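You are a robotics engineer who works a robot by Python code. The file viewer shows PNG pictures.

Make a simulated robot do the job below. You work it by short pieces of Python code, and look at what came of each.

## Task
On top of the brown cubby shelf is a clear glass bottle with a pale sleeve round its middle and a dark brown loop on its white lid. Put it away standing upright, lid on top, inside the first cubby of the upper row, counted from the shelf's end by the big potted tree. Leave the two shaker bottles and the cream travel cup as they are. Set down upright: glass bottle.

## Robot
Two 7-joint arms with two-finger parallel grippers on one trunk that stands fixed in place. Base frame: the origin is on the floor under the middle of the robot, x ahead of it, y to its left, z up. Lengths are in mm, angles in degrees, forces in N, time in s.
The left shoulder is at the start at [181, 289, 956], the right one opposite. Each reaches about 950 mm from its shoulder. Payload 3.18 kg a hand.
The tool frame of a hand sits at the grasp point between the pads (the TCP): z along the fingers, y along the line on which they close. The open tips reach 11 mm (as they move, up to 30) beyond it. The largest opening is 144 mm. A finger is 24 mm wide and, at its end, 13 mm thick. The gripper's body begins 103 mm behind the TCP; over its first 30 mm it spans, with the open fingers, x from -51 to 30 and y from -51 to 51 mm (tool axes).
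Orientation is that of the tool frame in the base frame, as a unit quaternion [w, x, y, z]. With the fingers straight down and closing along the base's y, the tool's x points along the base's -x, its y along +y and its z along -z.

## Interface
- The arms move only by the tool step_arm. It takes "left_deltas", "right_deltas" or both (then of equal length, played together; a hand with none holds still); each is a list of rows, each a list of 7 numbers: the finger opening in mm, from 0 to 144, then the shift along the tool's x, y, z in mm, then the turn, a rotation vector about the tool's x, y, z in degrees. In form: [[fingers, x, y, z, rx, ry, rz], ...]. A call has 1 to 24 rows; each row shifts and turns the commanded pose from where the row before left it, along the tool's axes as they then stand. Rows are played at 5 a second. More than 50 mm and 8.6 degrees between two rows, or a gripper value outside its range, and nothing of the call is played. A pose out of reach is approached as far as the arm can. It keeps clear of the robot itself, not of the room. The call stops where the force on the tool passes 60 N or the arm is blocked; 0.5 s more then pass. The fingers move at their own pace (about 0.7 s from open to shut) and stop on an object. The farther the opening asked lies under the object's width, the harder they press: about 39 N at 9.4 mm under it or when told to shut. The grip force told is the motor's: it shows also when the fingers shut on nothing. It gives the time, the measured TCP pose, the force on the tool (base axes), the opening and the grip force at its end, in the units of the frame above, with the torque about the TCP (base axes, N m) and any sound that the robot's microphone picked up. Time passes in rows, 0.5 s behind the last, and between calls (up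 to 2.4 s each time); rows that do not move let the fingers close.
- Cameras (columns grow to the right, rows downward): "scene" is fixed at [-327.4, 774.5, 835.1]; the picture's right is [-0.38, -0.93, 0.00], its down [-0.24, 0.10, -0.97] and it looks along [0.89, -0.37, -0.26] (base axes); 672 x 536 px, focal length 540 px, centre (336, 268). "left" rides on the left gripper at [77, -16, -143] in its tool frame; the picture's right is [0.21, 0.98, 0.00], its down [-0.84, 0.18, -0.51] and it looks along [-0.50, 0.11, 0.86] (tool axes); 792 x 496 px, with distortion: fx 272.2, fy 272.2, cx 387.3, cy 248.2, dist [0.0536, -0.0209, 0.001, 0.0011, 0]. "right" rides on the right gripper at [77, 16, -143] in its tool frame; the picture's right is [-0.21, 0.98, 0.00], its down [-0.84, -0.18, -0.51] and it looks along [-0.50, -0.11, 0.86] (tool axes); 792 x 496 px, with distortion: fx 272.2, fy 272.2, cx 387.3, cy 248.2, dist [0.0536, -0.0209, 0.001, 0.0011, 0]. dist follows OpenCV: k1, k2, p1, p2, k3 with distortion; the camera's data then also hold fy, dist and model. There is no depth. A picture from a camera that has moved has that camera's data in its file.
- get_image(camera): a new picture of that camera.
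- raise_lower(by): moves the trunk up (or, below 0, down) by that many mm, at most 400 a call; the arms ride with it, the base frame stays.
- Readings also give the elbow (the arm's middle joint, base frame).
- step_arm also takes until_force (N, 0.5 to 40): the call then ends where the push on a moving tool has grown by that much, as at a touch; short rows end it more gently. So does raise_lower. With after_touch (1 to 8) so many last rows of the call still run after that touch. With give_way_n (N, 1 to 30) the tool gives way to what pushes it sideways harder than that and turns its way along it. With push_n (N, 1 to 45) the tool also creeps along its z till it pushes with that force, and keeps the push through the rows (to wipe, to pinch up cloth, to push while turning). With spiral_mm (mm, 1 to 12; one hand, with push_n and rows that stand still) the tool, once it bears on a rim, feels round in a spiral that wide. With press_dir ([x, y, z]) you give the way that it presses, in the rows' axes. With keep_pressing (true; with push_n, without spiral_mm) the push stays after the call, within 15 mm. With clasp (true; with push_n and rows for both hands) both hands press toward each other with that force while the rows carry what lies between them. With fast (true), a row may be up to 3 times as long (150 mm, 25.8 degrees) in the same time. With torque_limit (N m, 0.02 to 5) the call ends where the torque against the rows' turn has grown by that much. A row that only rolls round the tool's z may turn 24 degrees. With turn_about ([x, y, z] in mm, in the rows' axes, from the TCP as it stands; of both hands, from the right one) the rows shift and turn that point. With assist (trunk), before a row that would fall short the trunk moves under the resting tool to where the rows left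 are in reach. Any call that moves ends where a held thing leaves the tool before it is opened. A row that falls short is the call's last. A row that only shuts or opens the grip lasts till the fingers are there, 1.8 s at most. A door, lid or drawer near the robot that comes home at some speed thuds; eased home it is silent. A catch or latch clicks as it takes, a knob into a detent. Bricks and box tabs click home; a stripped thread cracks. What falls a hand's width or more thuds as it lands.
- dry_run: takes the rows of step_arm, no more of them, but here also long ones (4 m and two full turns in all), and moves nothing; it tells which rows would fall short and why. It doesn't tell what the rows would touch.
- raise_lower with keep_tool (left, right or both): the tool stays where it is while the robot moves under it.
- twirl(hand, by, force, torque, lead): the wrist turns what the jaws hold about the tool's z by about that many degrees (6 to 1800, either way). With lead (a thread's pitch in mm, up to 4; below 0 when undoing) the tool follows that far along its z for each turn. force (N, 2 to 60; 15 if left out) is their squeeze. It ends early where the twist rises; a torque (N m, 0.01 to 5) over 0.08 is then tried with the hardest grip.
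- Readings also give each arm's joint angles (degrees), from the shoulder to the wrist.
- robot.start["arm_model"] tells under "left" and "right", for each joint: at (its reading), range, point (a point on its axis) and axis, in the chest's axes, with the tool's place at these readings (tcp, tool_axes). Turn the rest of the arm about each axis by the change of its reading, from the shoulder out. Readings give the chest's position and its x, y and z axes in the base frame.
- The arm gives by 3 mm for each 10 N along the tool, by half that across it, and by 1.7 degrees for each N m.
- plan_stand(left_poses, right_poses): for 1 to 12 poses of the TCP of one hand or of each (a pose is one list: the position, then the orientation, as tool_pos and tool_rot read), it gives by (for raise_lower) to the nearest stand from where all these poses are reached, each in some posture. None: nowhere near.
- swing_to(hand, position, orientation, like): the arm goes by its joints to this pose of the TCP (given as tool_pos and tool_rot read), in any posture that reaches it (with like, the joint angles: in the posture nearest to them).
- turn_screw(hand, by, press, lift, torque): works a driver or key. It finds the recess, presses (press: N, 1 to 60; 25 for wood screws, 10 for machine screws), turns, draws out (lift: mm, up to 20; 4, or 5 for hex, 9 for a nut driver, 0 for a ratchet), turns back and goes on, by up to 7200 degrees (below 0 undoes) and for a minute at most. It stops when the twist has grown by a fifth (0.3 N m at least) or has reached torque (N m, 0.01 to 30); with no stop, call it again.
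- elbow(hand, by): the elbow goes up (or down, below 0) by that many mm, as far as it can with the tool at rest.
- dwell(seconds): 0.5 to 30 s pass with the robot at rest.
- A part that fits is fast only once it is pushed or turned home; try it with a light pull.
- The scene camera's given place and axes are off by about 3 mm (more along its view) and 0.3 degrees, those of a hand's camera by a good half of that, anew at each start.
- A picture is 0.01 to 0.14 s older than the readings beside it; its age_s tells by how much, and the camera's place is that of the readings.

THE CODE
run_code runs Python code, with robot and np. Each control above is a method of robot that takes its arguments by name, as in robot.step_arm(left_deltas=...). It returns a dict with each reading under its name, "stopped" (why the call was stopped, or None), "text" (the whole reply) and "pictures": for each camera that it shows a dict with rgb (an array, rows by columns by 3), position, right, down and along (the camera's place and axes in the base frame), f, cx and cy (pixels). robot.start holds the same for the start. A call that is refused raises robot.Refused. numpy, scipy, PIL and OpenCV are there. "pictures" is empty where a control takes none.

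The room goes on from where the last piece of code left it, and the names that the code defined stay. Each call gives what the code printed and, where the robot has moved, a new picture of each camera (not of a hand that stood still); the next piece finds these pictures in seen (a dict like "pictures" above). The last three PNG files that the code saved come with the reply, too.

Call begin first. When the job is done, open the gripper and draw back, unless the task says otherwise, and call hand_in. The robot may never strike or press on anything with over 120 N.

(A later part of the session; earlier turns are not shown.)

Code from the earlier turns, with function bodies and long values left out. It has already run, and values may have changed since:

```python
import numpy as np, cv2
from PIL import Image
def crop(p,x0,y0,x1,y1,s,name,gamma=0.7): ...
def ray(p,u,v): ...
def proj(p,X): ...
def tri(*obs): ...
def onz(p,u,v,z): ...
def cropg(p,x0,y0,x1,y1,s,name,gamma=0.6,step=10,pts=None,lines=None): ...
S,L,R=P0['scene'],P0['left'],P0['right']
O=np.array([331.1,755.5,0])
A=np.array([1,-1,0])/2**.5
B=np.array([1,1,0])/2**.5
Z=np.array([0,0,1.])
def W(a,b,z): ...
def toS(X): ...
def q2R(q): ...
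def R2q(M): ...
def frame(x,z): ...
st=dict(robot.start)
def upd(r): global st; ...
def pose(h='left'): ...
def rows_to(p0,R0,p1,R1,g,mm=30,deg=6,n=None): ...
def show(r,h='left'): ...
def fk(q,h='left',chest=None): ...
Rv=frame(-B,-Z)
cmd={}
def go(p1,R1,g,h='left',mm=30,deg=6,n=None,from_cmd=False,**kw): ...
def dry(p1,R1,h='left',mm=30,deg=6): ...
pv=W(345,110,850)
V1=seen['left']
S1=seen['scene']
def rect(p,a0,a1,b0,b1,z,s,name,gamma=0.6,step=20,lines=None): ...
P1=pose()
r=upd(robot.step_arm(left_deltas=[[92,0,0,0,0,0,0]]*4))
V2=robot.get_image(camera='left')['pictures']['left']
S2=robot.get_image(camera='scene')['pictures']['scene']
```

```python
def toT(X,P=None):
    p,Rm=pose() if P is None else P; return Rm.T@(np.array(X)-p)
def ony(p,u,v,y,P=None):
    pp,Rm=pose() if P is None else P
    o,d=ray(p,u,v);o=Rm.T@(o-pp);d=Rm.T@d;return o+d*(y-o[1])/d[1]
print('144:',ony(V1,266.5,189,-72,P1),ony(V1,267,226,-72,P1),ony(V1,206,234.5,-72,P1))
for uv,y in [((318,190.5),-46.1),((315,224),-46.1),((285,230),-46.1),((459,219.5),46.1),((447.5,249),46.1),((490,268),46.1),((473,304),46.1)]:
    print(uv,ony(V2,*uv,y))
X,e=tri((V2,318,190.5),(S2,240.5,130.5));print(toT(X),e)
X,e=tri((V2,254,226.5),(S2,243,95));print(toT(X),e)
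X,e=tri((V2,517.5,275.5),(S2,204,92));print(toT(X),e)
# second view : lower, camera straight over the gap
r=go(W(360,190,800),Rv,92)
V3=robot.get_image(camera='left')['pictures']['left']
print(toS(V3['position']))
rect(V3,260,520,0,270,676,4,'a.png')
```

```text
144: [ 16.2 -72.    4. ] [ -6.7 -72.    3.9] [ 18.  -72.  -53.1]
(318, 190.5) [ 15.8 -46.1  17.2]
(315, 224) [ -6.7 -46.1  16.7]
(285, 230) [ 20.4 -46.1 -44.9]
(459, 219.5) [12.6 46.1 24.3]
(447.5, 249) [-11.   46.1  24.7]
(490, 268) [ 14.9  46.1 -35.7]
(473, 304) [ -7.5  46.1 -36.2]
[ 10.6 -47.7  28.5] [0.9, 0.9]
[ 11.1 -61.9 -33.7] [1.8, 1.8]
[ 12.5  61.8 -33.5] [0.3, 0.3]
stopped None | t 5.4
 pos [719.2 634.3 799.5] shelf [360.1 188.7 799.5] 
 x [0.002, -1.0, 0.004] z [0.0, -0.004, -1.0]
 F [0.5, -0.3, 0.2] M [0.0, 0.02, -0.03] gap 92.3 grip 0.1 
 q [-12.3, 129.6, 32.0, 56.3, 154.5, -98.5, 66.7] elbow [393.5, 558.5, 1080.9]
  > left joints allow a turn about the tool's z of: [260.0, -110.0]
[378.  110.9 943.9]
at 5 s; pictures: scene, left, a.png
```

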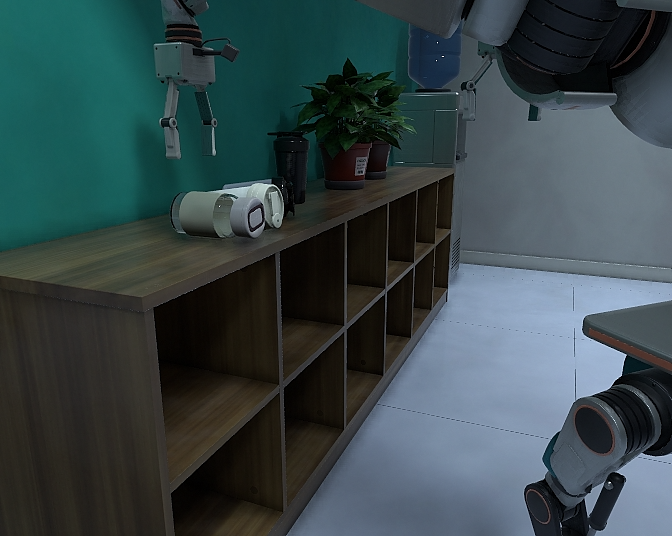

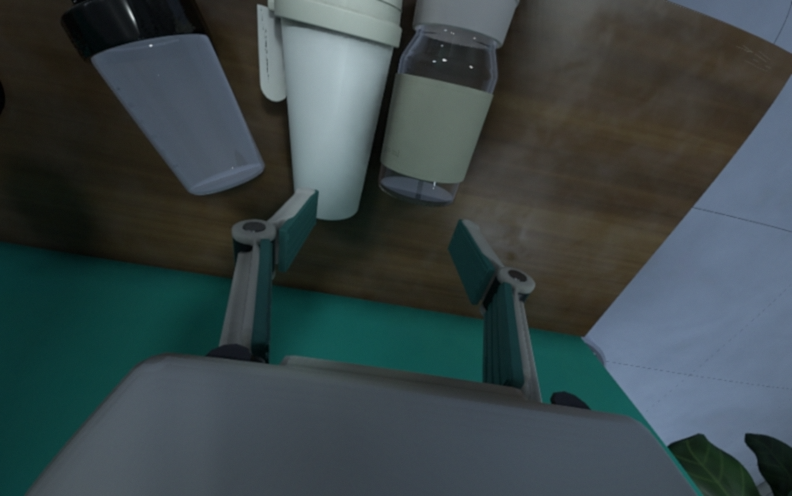

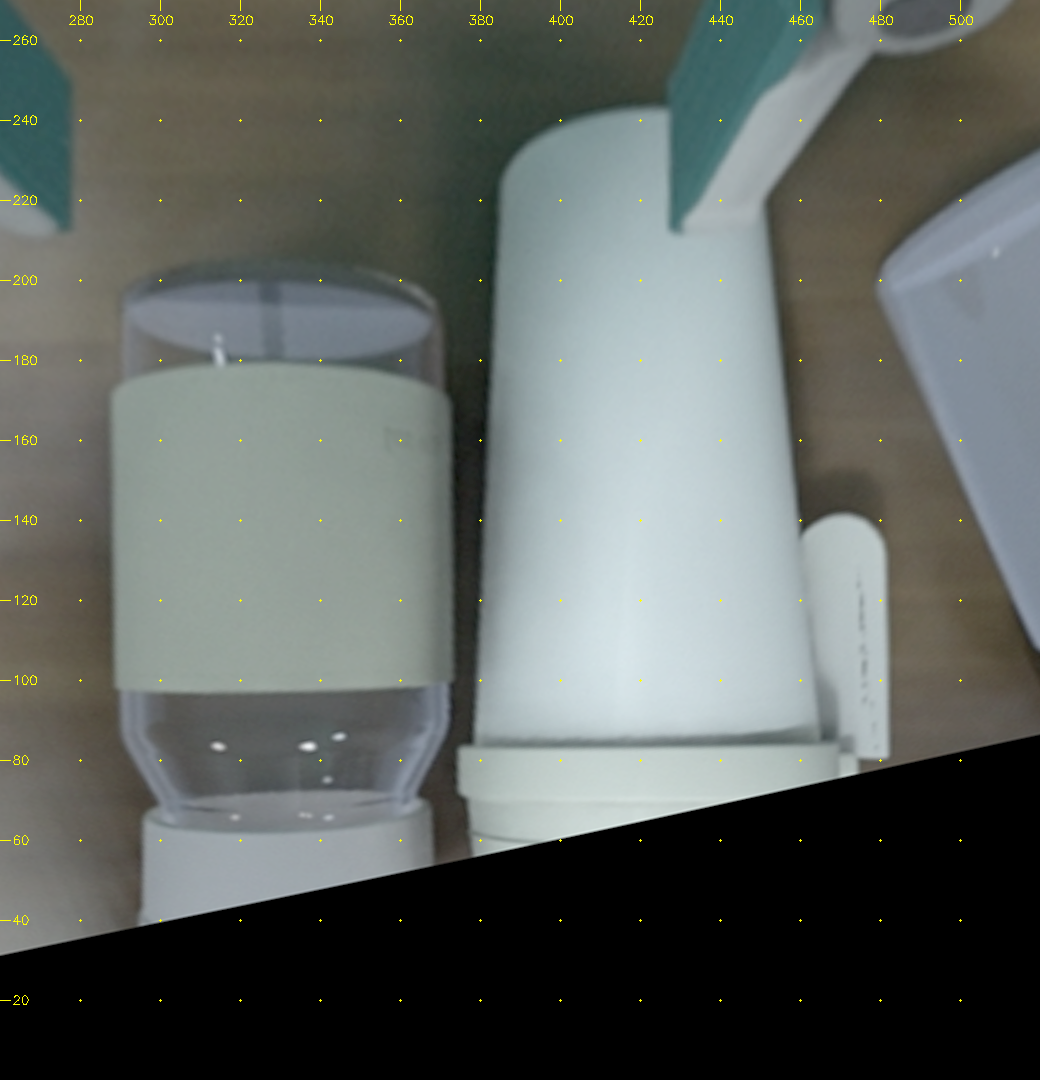

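```python
X,e=tri((S,142.5,297),(L,567.5,133),(V1,691.5,126.5),(V2,694,125.5));print(toS(X),e)
def Rtilt(phi,pitch=0):
    ph=np.radians(phi);th=np.radians(pitch)
    z=np.sin(ph)*A-np.cos(ph)*Z
    z2=z*np.cos(th)+B*np.sin(th)
    return frame(-B,z2)
Rg=Rtilt(32)
C=W(330.5,148,676)
pre=C-Rg[:,2]*(20+75)
print(toS(pre))
dry(pre,Rg)
```

```text
[  0.4   0.8 633.1] [0.8, 1.0, 0.8, 0.2]
[280.2 148.  756.6]
6 every row is in reach
at 5 s; pictures: scene
```

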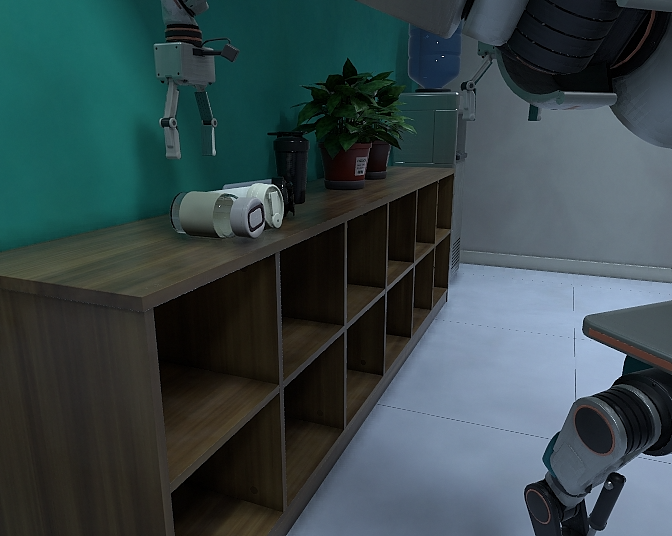

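```python
r=go(pre,Rg,92,mm=20,deg=4)
upd(robot.dwell(seconds=0.5))
V4=robot.get_image(camera='left')['pictures']['left'];S4=robot.get_image(camera='scene')['pictures']['scene']
def circ(c,ax,r,n=48):
    ax=np.array(ax,float);ax/=np.linalg.norm(ax);u=np.cross(ax,[0.3,0.1,0.9]);u/=np.linalg.norm(u);v=np.cross(ax,u)
    t=np.linspace(0,2*np.pi,n+1);return c+r*(np.outer(np.cos(t),u)+np.outer(np.sin(t),v))
mod=[circ(W(330.7,98,675.5),B,41.7),circ(W(330.2,171,675.5),B,41.7),circ(W(331.5,37,675.5),B,37),circ(W(331.2,68,675.5),B,36),circ(W(330,197,675.5),B,38)]
cropg(V4,220,20,560,330,3.5,'a.png',lines=mod,step=20)
cropg(S4,130,130,310,260,6,'b.png',lines=mod)
```

```text
stopped None | t 7.7
 pos [633.3 661.7 756.9] shelf [280.  147.4 756.9] 
 x [-0.003, -1.0, -0.006] z [0.53, 0.004, -0.848]
 F [0.1, 0.3, -0.7] M [0.0, -0.02, 0.02] gap 92.3 grip 0.0 
 q [6.8, 91.2, 35.3, 76.6, 144.4, -89.0, 54.7] elbow [219.7, 649.5, 960.2]
  > left joints allow a turn about the tool's z of: [220.0, -130.0]
at 8 s; pictures: scene, left, a.png, b.png
```

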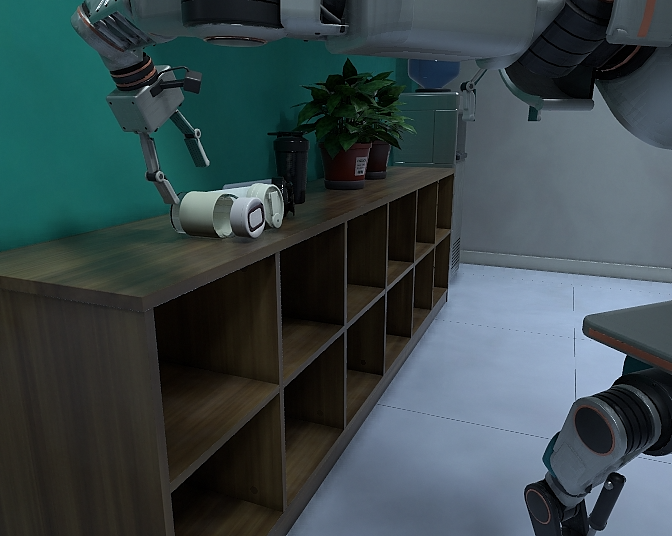

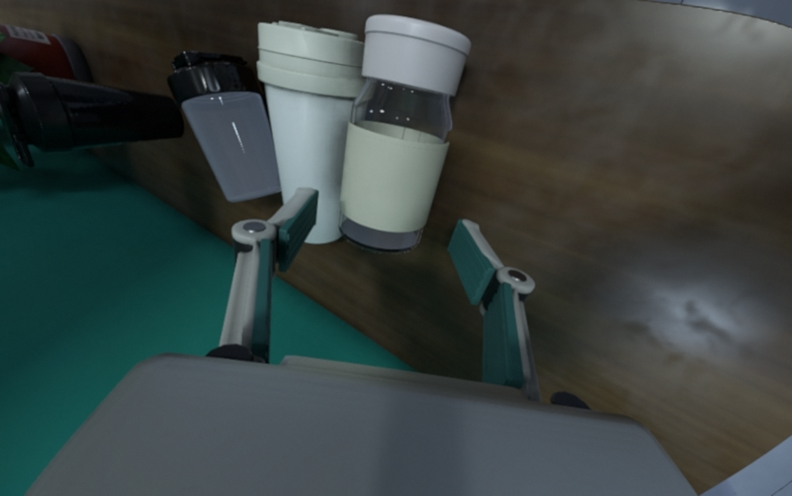

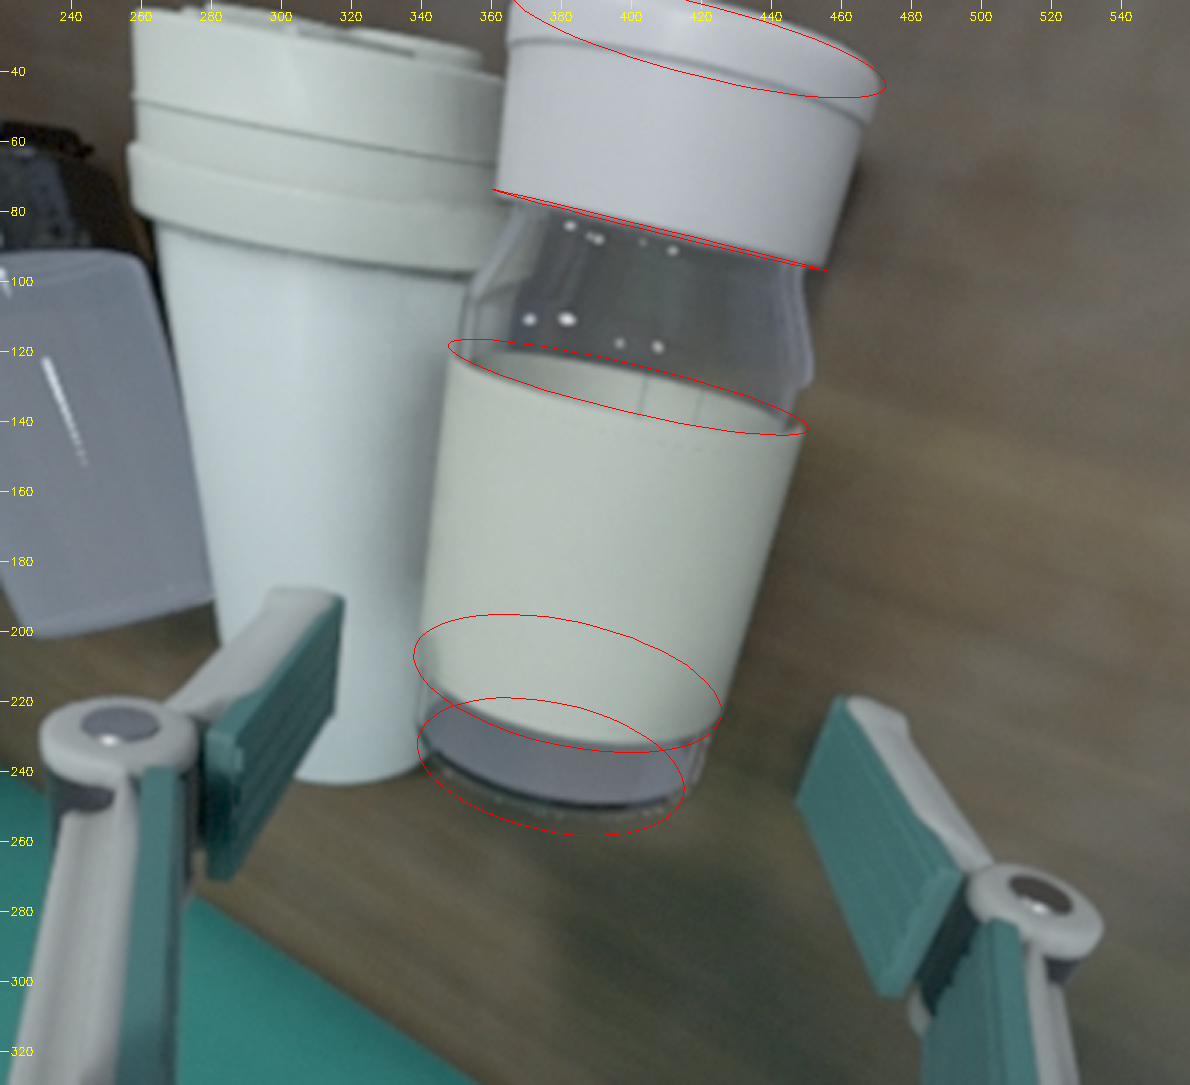

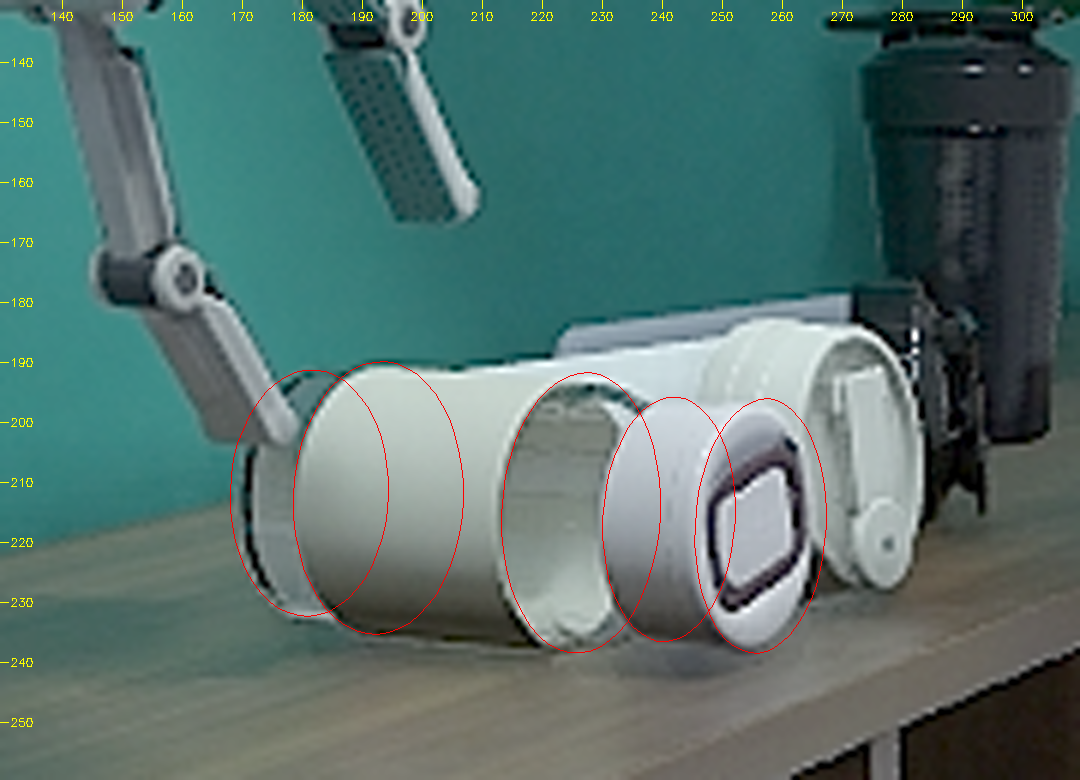

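```python
C=W(330.5,148,675)
r=go(C-Rg[:,2]*(20+25),Rg,93,mm=10,until_force=4)
upd(robot.dwell(seconds=0.5))
V5=robot.get_image(camera='left')['pictures']['left'];S5=robot.get_image(camera='scene')['pictures']['scene']
cropg(V5,220,20,560,330,3.5,'a.png',step=20)
cropg(S5,130,130,310,260,6,'b.png')
```

```text
stopped None | t 10.7
 pos [651.4 644.4 713.3] shelf [305.  147.9 713.3] 
 x [-0.004, -1.0, 0.003] z [0.533, -0.005, -0.846]
 F [-0.4, -0.3, 1.1] M [0.04, 0.0, -0.02] gap 92.3 grip 0.0 
 q [-0.4, 95.9, 30.9, 76.6, 147.5, -76.3, 46.9] elbow [238.3, 646.7, 976.3]
  > left joints allow a turn about the tool's z of: [220.0, -140.0]
at 11 s; pictures: scene, left, a.png, b.png
```

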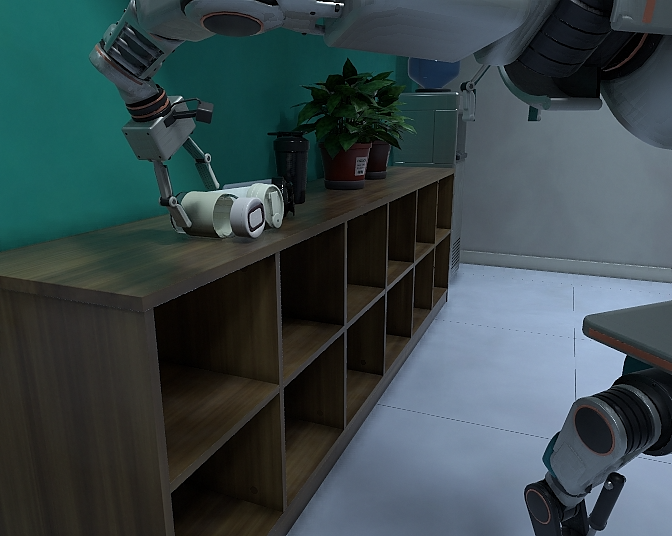

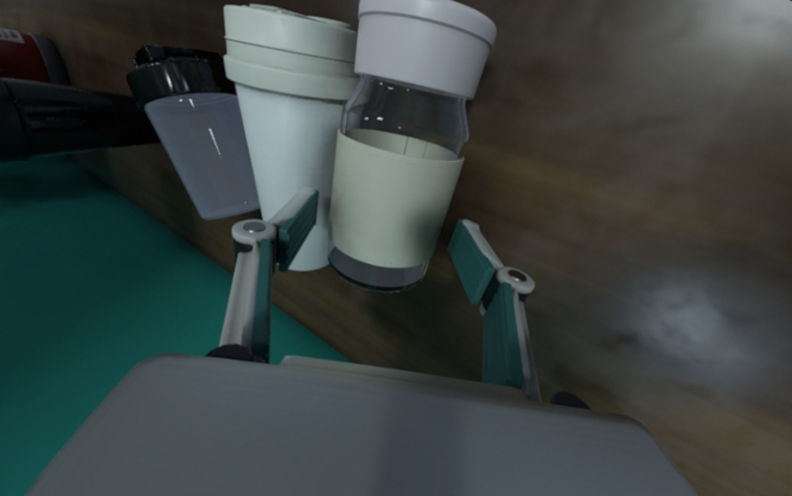

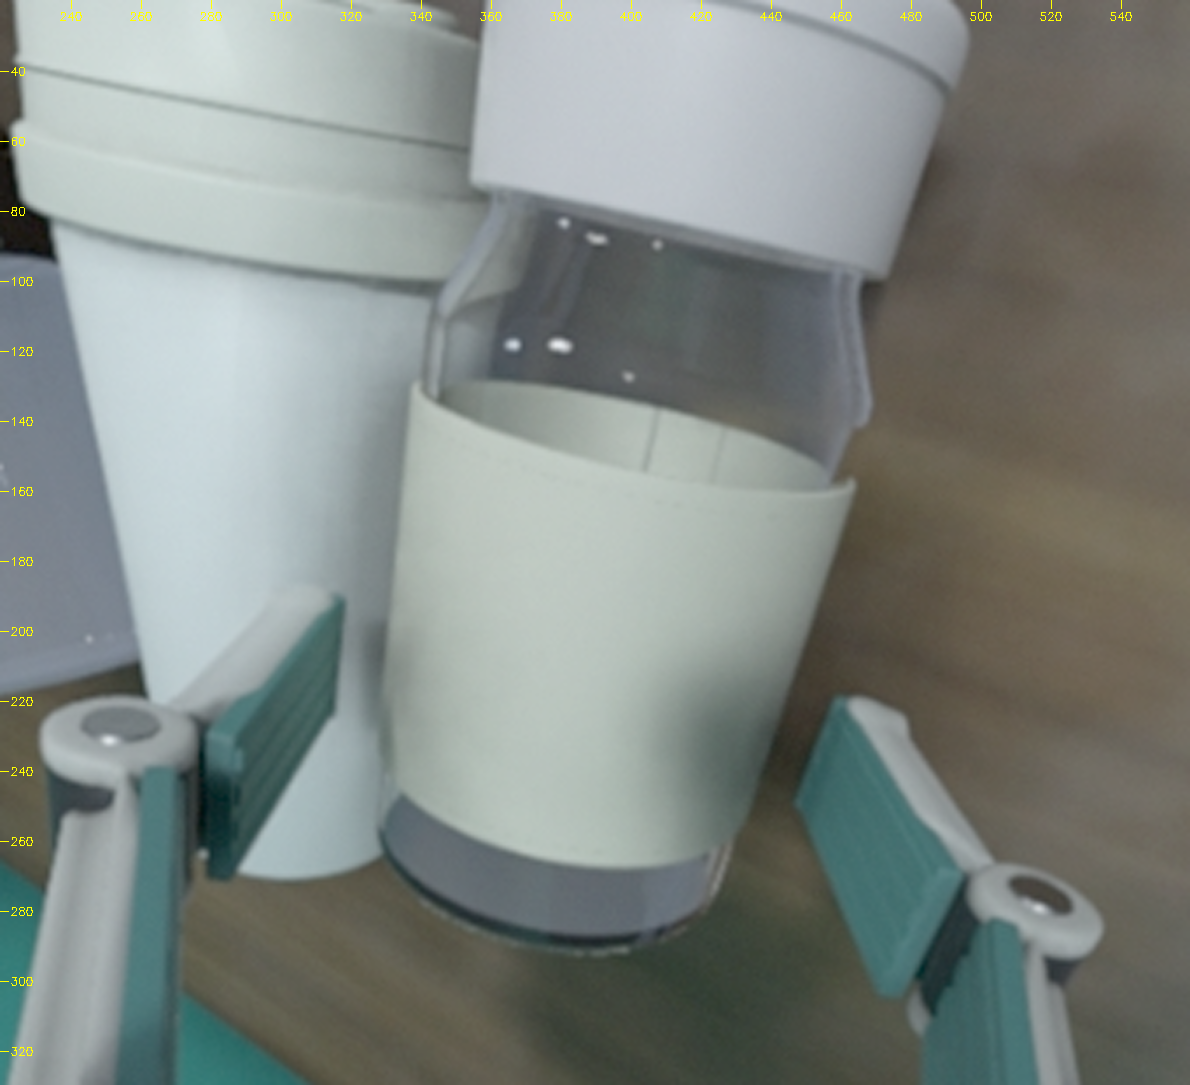

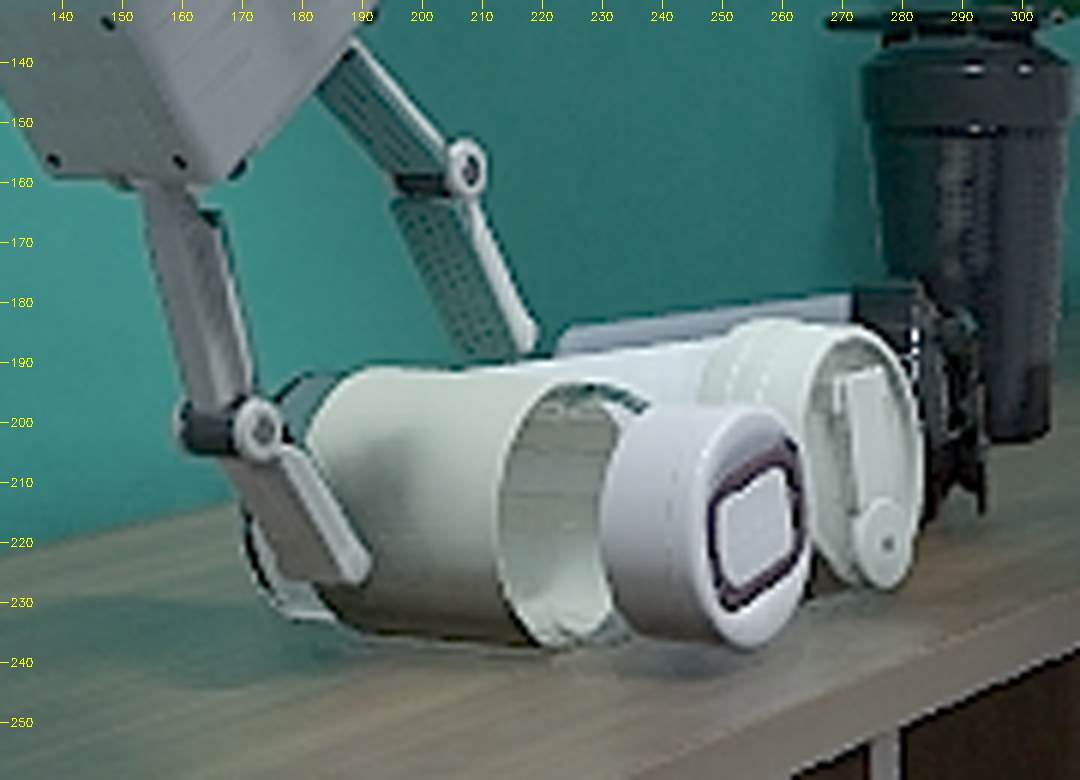

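```python
from scipy.optimize import least_squares
from scipy.ndimage import map_coordinates
def sil_pts(p,c0,ax,r,ts):
    # silhouette points of a cylinder, refined on the strongest edge nearby
    out=[];g=cv2.GaussianBlur(p['rgb'].astype(np.float32).mean(2),(0,0),0.7)
    for t in ts:
        c=c0+ax*t;v=np.array(p['position'])-c;v-=ax*(v@ax);D=np.linalg.norm(v);v/=D;w=np.cross(ax,v)
        for s in (-1,1):
            n=v*r/D+s*w*np.sqrt(1-(r/D)**2)
            q0,q1=proj(p,[c+r*n,c+(r+1)*n]);d=(q1-q0)/np.linalg.norm(q1-q0)
            k=np.arange(-5,5.01,0.1);pr=map_coordinates(g,[q0[1]+k*d[1],q0[0]+k*d[0]],order=3)
            gr=np.abs(np.gradient(pr));i=gr.argmax();out.append((p,*(q0+k[i]*d),gr[i]*10,s))
    return out
obs=[]
for p in (V1,V3,V4,V5): obs+=sil_pts(p,W(330.5,0,675),B,41.3,range(108,165,8))
def res(x):
    c=W(x[0],135,x[1]);ax=B+x[3]*A+x[4]*Z;ax/=np.linalg.norm(ax);o_=[]
    for p,u,v,g,s in obs:
        o,d=ray(p,u,v);n=np.cross(d,ax);n/=np.linalg.norm(n);o_.append(abs((o-c)@n)-x[2])
    return np.array(o_)
f=least_squares(res,[330.5,675,41.3,0,0],loss='soft_l1',f_scale=0.3)
print(f.x.round(3).tolist());print(res(f.x).reshape(4,-1))
print('axis in tool',toT(W(f.x[0],148,f.x[1])))
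```

```text
[331.183, 674.059, 41.34, -0.013, -0.007]
[[ 0.6 -0.1  0.5 -0.   0.5  0.1  0.4  0.1  0.5  0.1  0.5 -0.1  0.4 -0.2
   0.5 -0.1]
 [-0.   0.1 -0.1  0.2  0.   0.2  0.   0.3 -0.   0.2 -0.1  0.1 -0.   0.4
  -0.   0.4]
 [-0.1 -0.2  0.  -0.1 -0.1 -0.2  0.  -0.1 -0.  -0.2 -0.1 -0.1 -0.1 -0.2
  -0.  -0.3]
 [-0.2 -0.  -0.2 -0.  -0.1 -0.  -0.1 -0.  -0.3 -0.1 -0.2  0.3 -0.2  0.2
  -0.1 -2.3]]
axis in tool [-0.5 -1.1 47.1]
at 11 s; pictures: none, as the robot has not moved
```

```python
C=W(330.8,148,674.3)
r=go(C-Rg[:,2]*19.5,Rg,92.3,mm=3,until_force=3)
upd(robot.dwell(seconds=0.5));print(st['left_wrist_force'])
V6=robot.get_image(camera='left')['pictures']['left'];S6=robot.get_image(camera='scene')['pictures']['scene']
cropg(V6,220,20,560,330,3.5,'a.png',step=20)
cropg(S6,130,130,310,260,6,'b.png')
```

```text
stopped None | t 13.6
 pos [663.6 633.4 689.6] shelf [321.5 148.8 689.6] 
 x [0.0, -1.0, 0.0] z [0.529, -0.0, -0.849]
 F [0.0, 0.5, -0.1] M [-0.03, 0.02, 0.01] gap 92.3 grip 0.1 
 q [-4.8, 98.4, 29.8, 77.1, 148.5, -69.5, 43.6] elbow [250.9, 648.1, 985.4]
  > left joints allow a turn about the tool's z of: [220.0, -140.0]
[-1.3, 0.7, 0.5]
at 14 s; pictures: scene, left, a.png, b.png
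```

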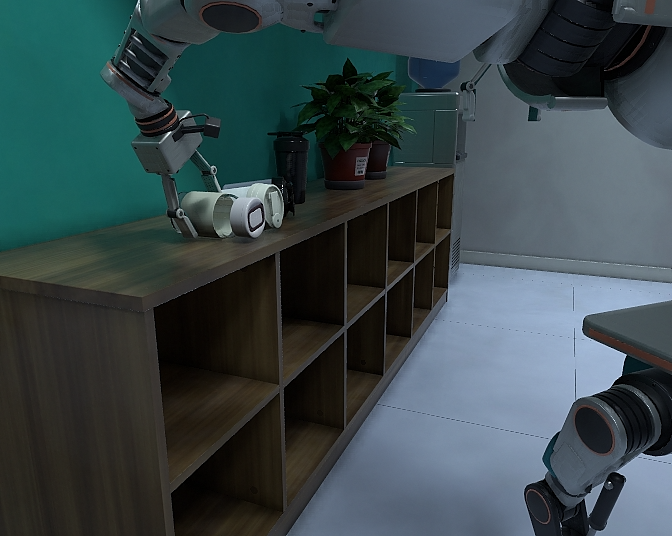

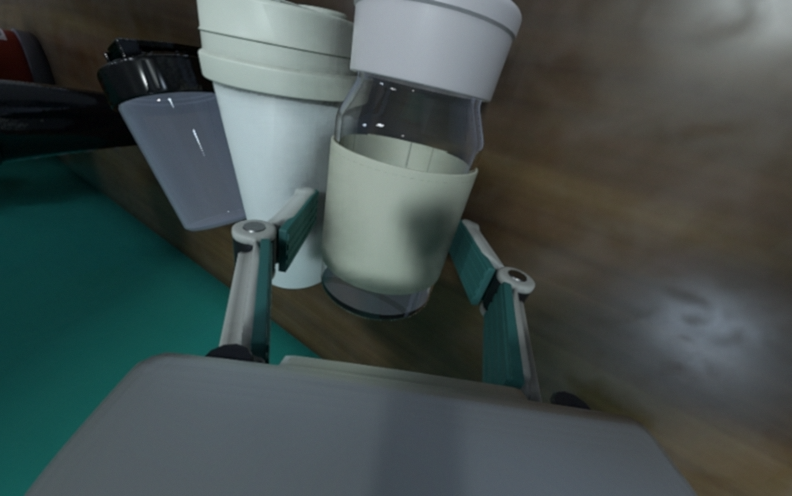

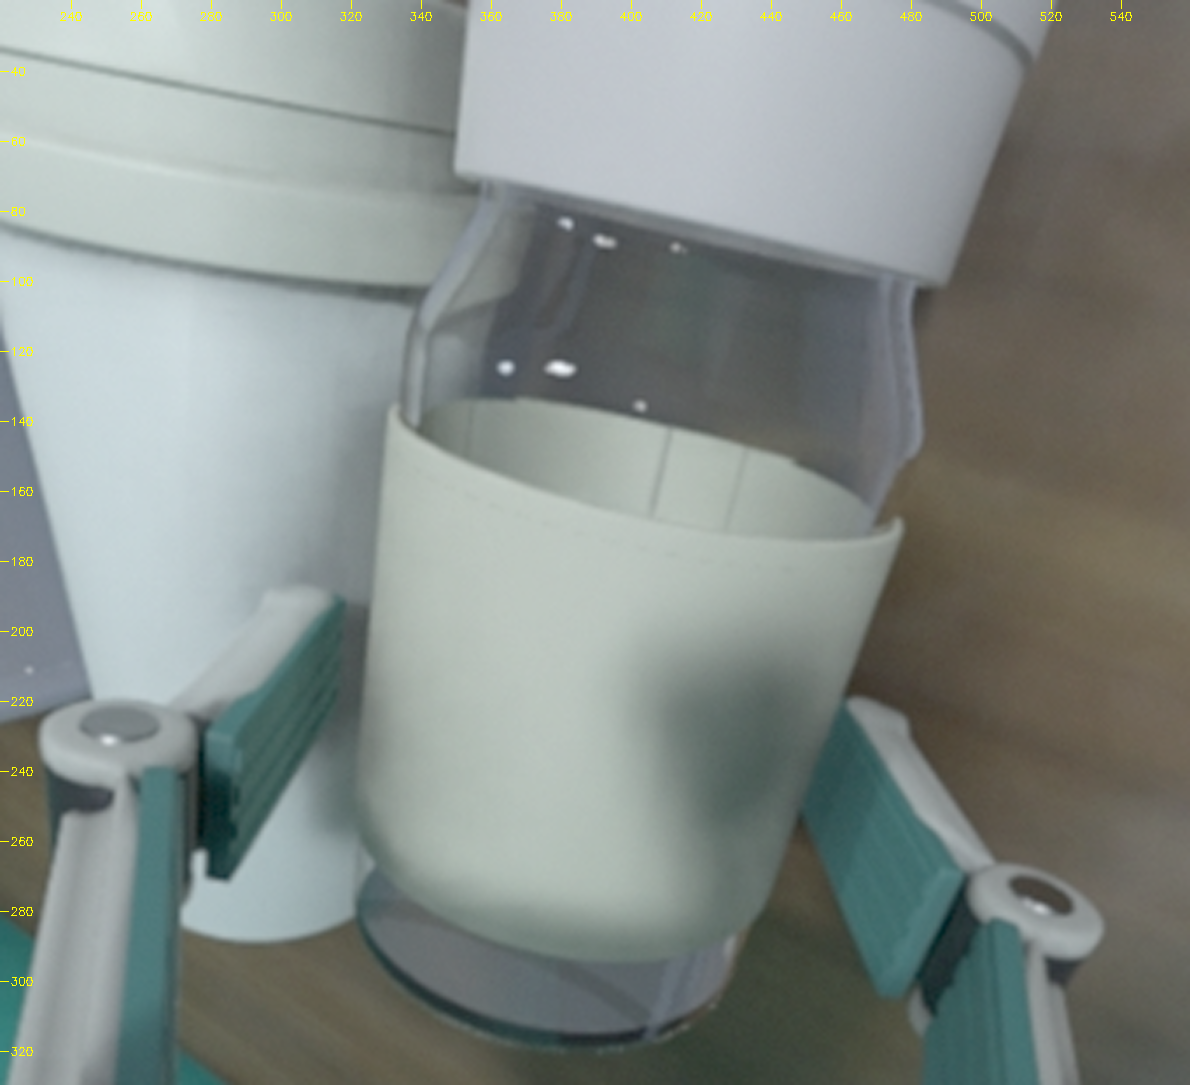

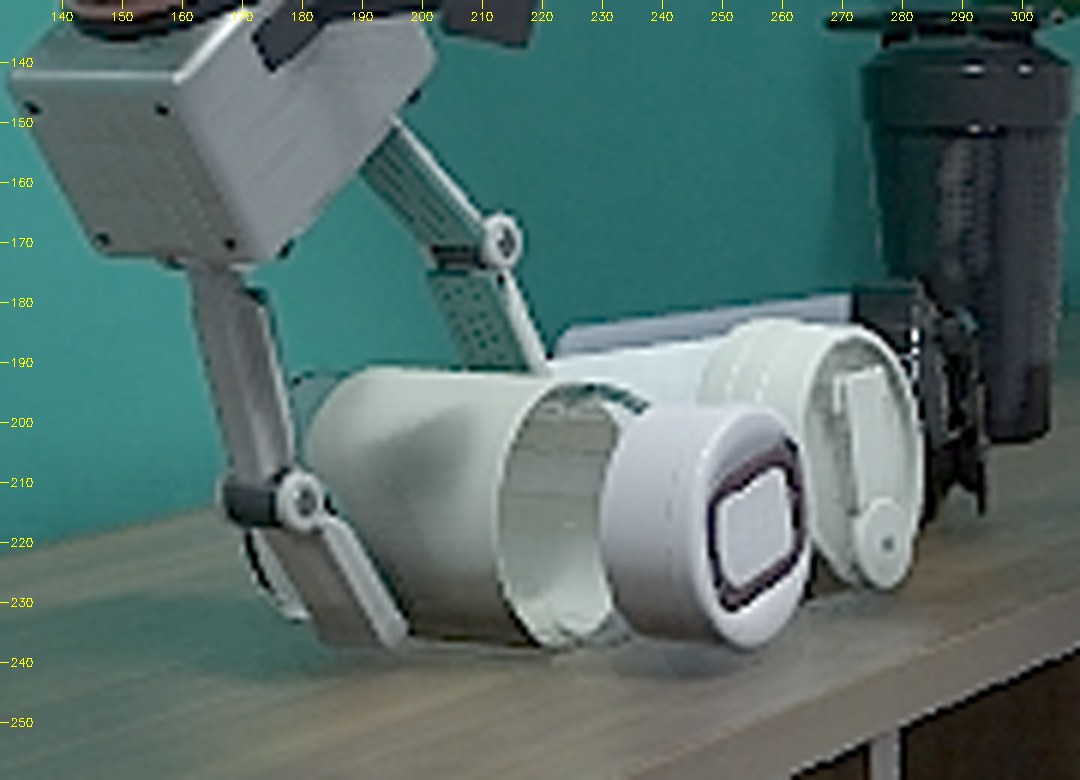

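```python
r=upd(robot.step_arm(left_deltas=[[g,0,0,0,0,0,0] for g in (88,88,84,84,80,80,76,76,76,76)]));show(r)
V7=robot.get_image(camera='left')['pictures']['left'];S7=robot.get_image(camera='scene')['pictures']['scene']
cropg(V7,220,20,560,330,3.5,'a.png',step=20)
cropg(S7,130,130,310,260,6,'b.png')
```

```text
stopped None | t 16.9
 pos [663.5 633.5 689.3] shelf [321.3 148.8 689.3] 
 x [-0.0, -1.0, 0.001] z [0.53, -0.001, -0.848]
 F [0.5, 0.6, 0.8] M [-0.03, -0.01, -0.01] gap 81.0 grip 18.2 
 q [-4.9, 98.5, 29.8, 77.1, 148.6, -69.4, 43.4] elbow [249.5, 647.4, 983.7]
  > left joints allow a turn about the tool's z of: [220.0, -140.0]
at 17 s; pictures: scene, left, a.png, b.png
```

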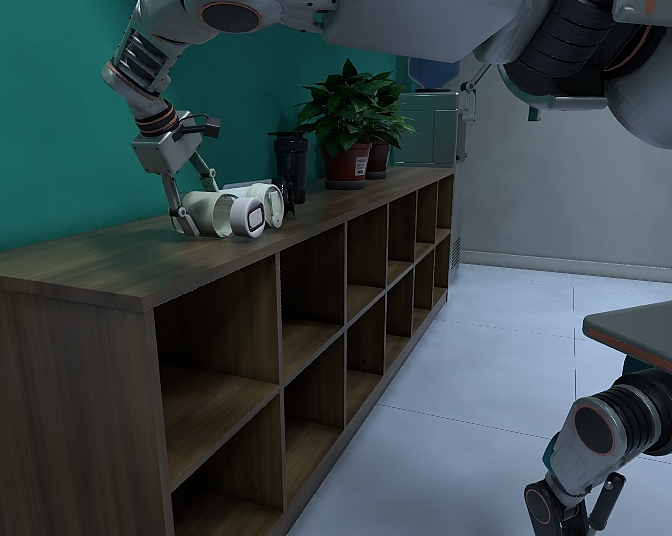

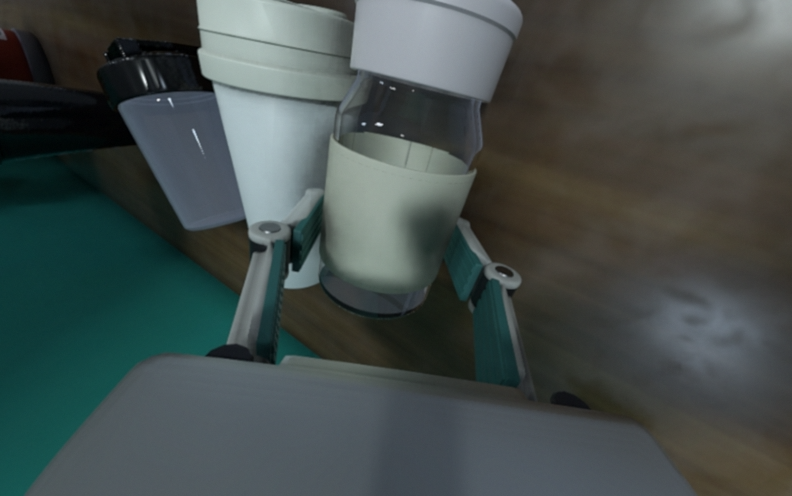

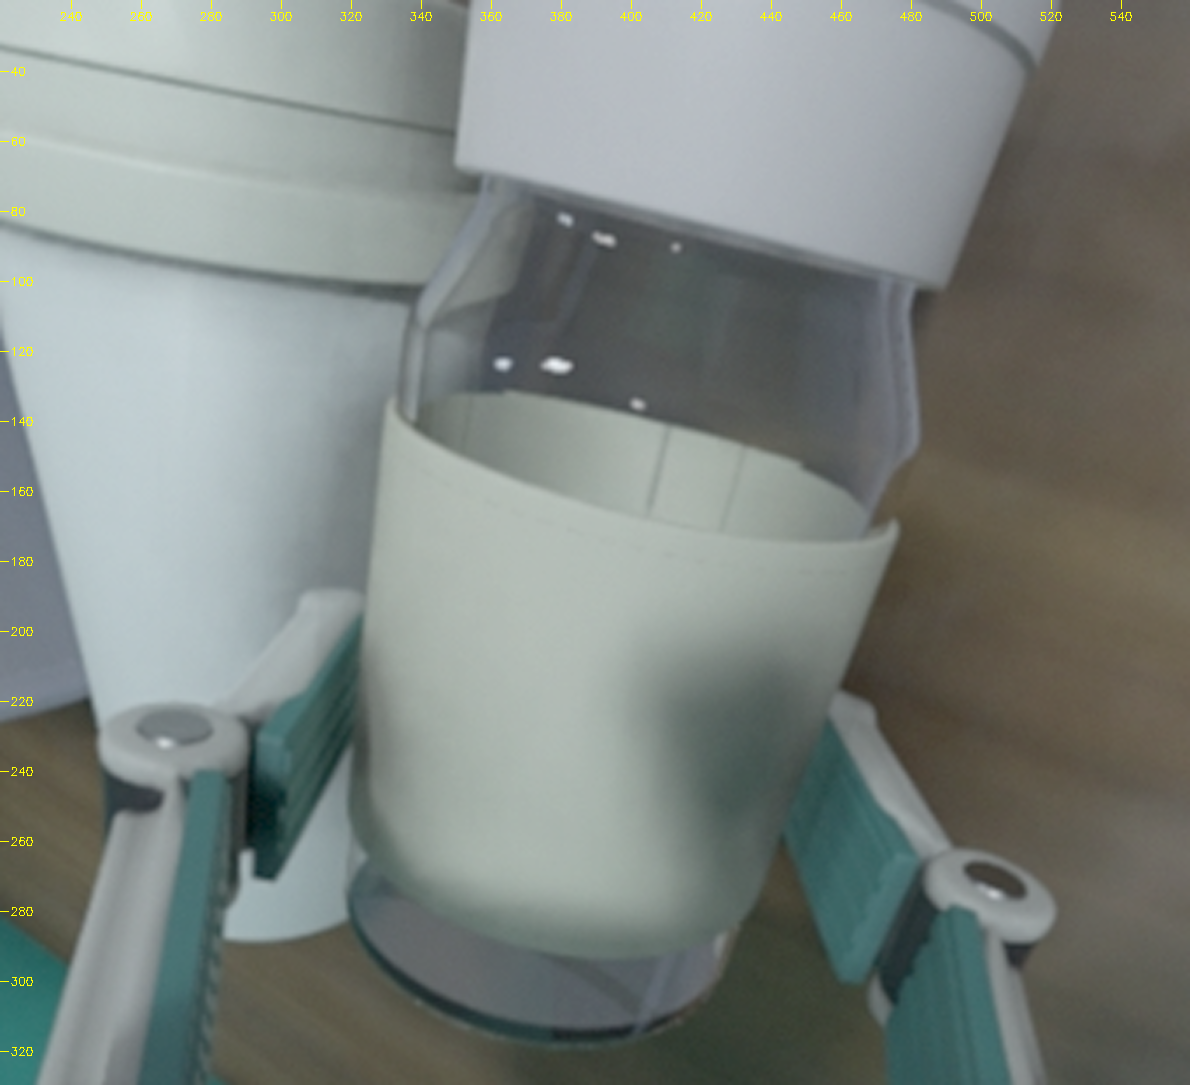

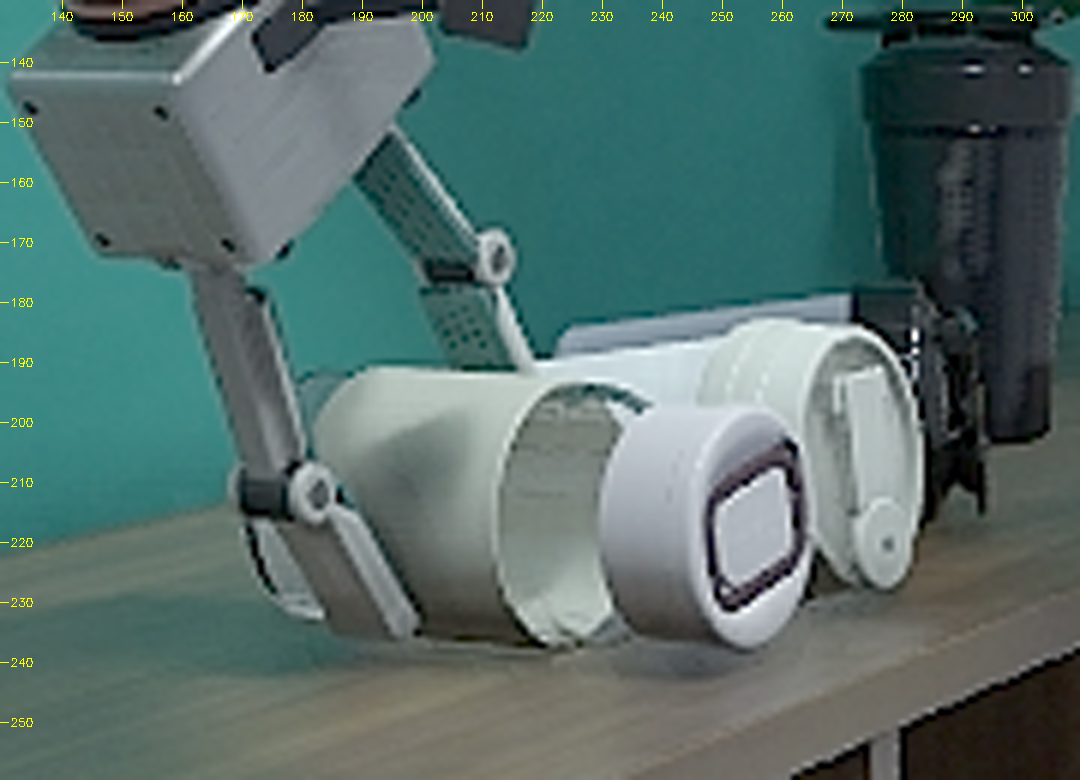

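```python
r=upd(robot.step_arm(left_deltas=[[72,0,0,0,0,0,0]]*4));show(r)
pg,Rgm=pose()
r=go(pg+5*Z-5*A,Rg,72,mm=2.5)
r=go(pg+5*Z-20*A,Rg,72,mm=5)
upd(robot.dwell(seconds=1));print(st['left_wrist_force'],st['left_moment'])
V8=robot.get_image(camera='left')['pictures']['left'];S8=robot.get_image(camera='scene')['pictures']['scene']
cropg(V8,220,20,560,330,3.5,'a.png',step=20)
cropg(S8,130,130,310,260,6,'b.png')
```

```text
stopped None | t 18.1
 pos [663.5 633.5 689.4] shelf [321.3 148.8 689.4] 
 x [-0.0, -1.0, 0.001] z [0.53, -0.001, -0.848]
 F [-0.1, 0.9, 0.5] M [0.05, 0.02, 0.0] gap 81.0 grip 38.1 
 q [-4.9, 98.4, 29.8, 77.1, 148.7, -69.4, 43.4] elbow [249.5, 647.4, 983.7]
  > left joints allow a turn about the tool's z of: [220.0, -140.0]
stopped None | t 19.3
 pos [660.6 638.9 695.7] shelf [315.4 150.5 695.7] 
 x [0.003, -1.0, -0.005] z [0.525, 0.006, -0.851]
 F [0.2, 0.7, -3.2] M [0.11, -0.01, 0.01] gap 81.0 grip 38.3 
 q [-3.0, 97.4, 29.8, 77.5, 147.2, -71.2, 45.0] elbow [246.3, 648.4, 977.8]
  > left joints allow a turn about the tool's z of: [220.0, -140.0]
stopped None | t 20.5
 pos [648.5 645.3 694.9] shelf [302.4 146.5 694.9] 
 x [0.003, -1.0, -0.0] z [0.535, 0.002, -0.845]
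 F [0.5, -0.1, -2.5] M [0.05, 0.01, 0.02] gap 81.0 grip 37.9 
 q [-1.4, 94.9, 29.9, 77.4, 146.5, -73.3, 44.9] elbow [235.5, 649.0, 971.2]
  > left joints allow a turn about the tool's z of: [220.0, -140.0]
[-0.1, -0.2, -2.4] [0.05, -0.03, 0.01]
at 22 s; pictures: scene, left, a.png, b.png
```

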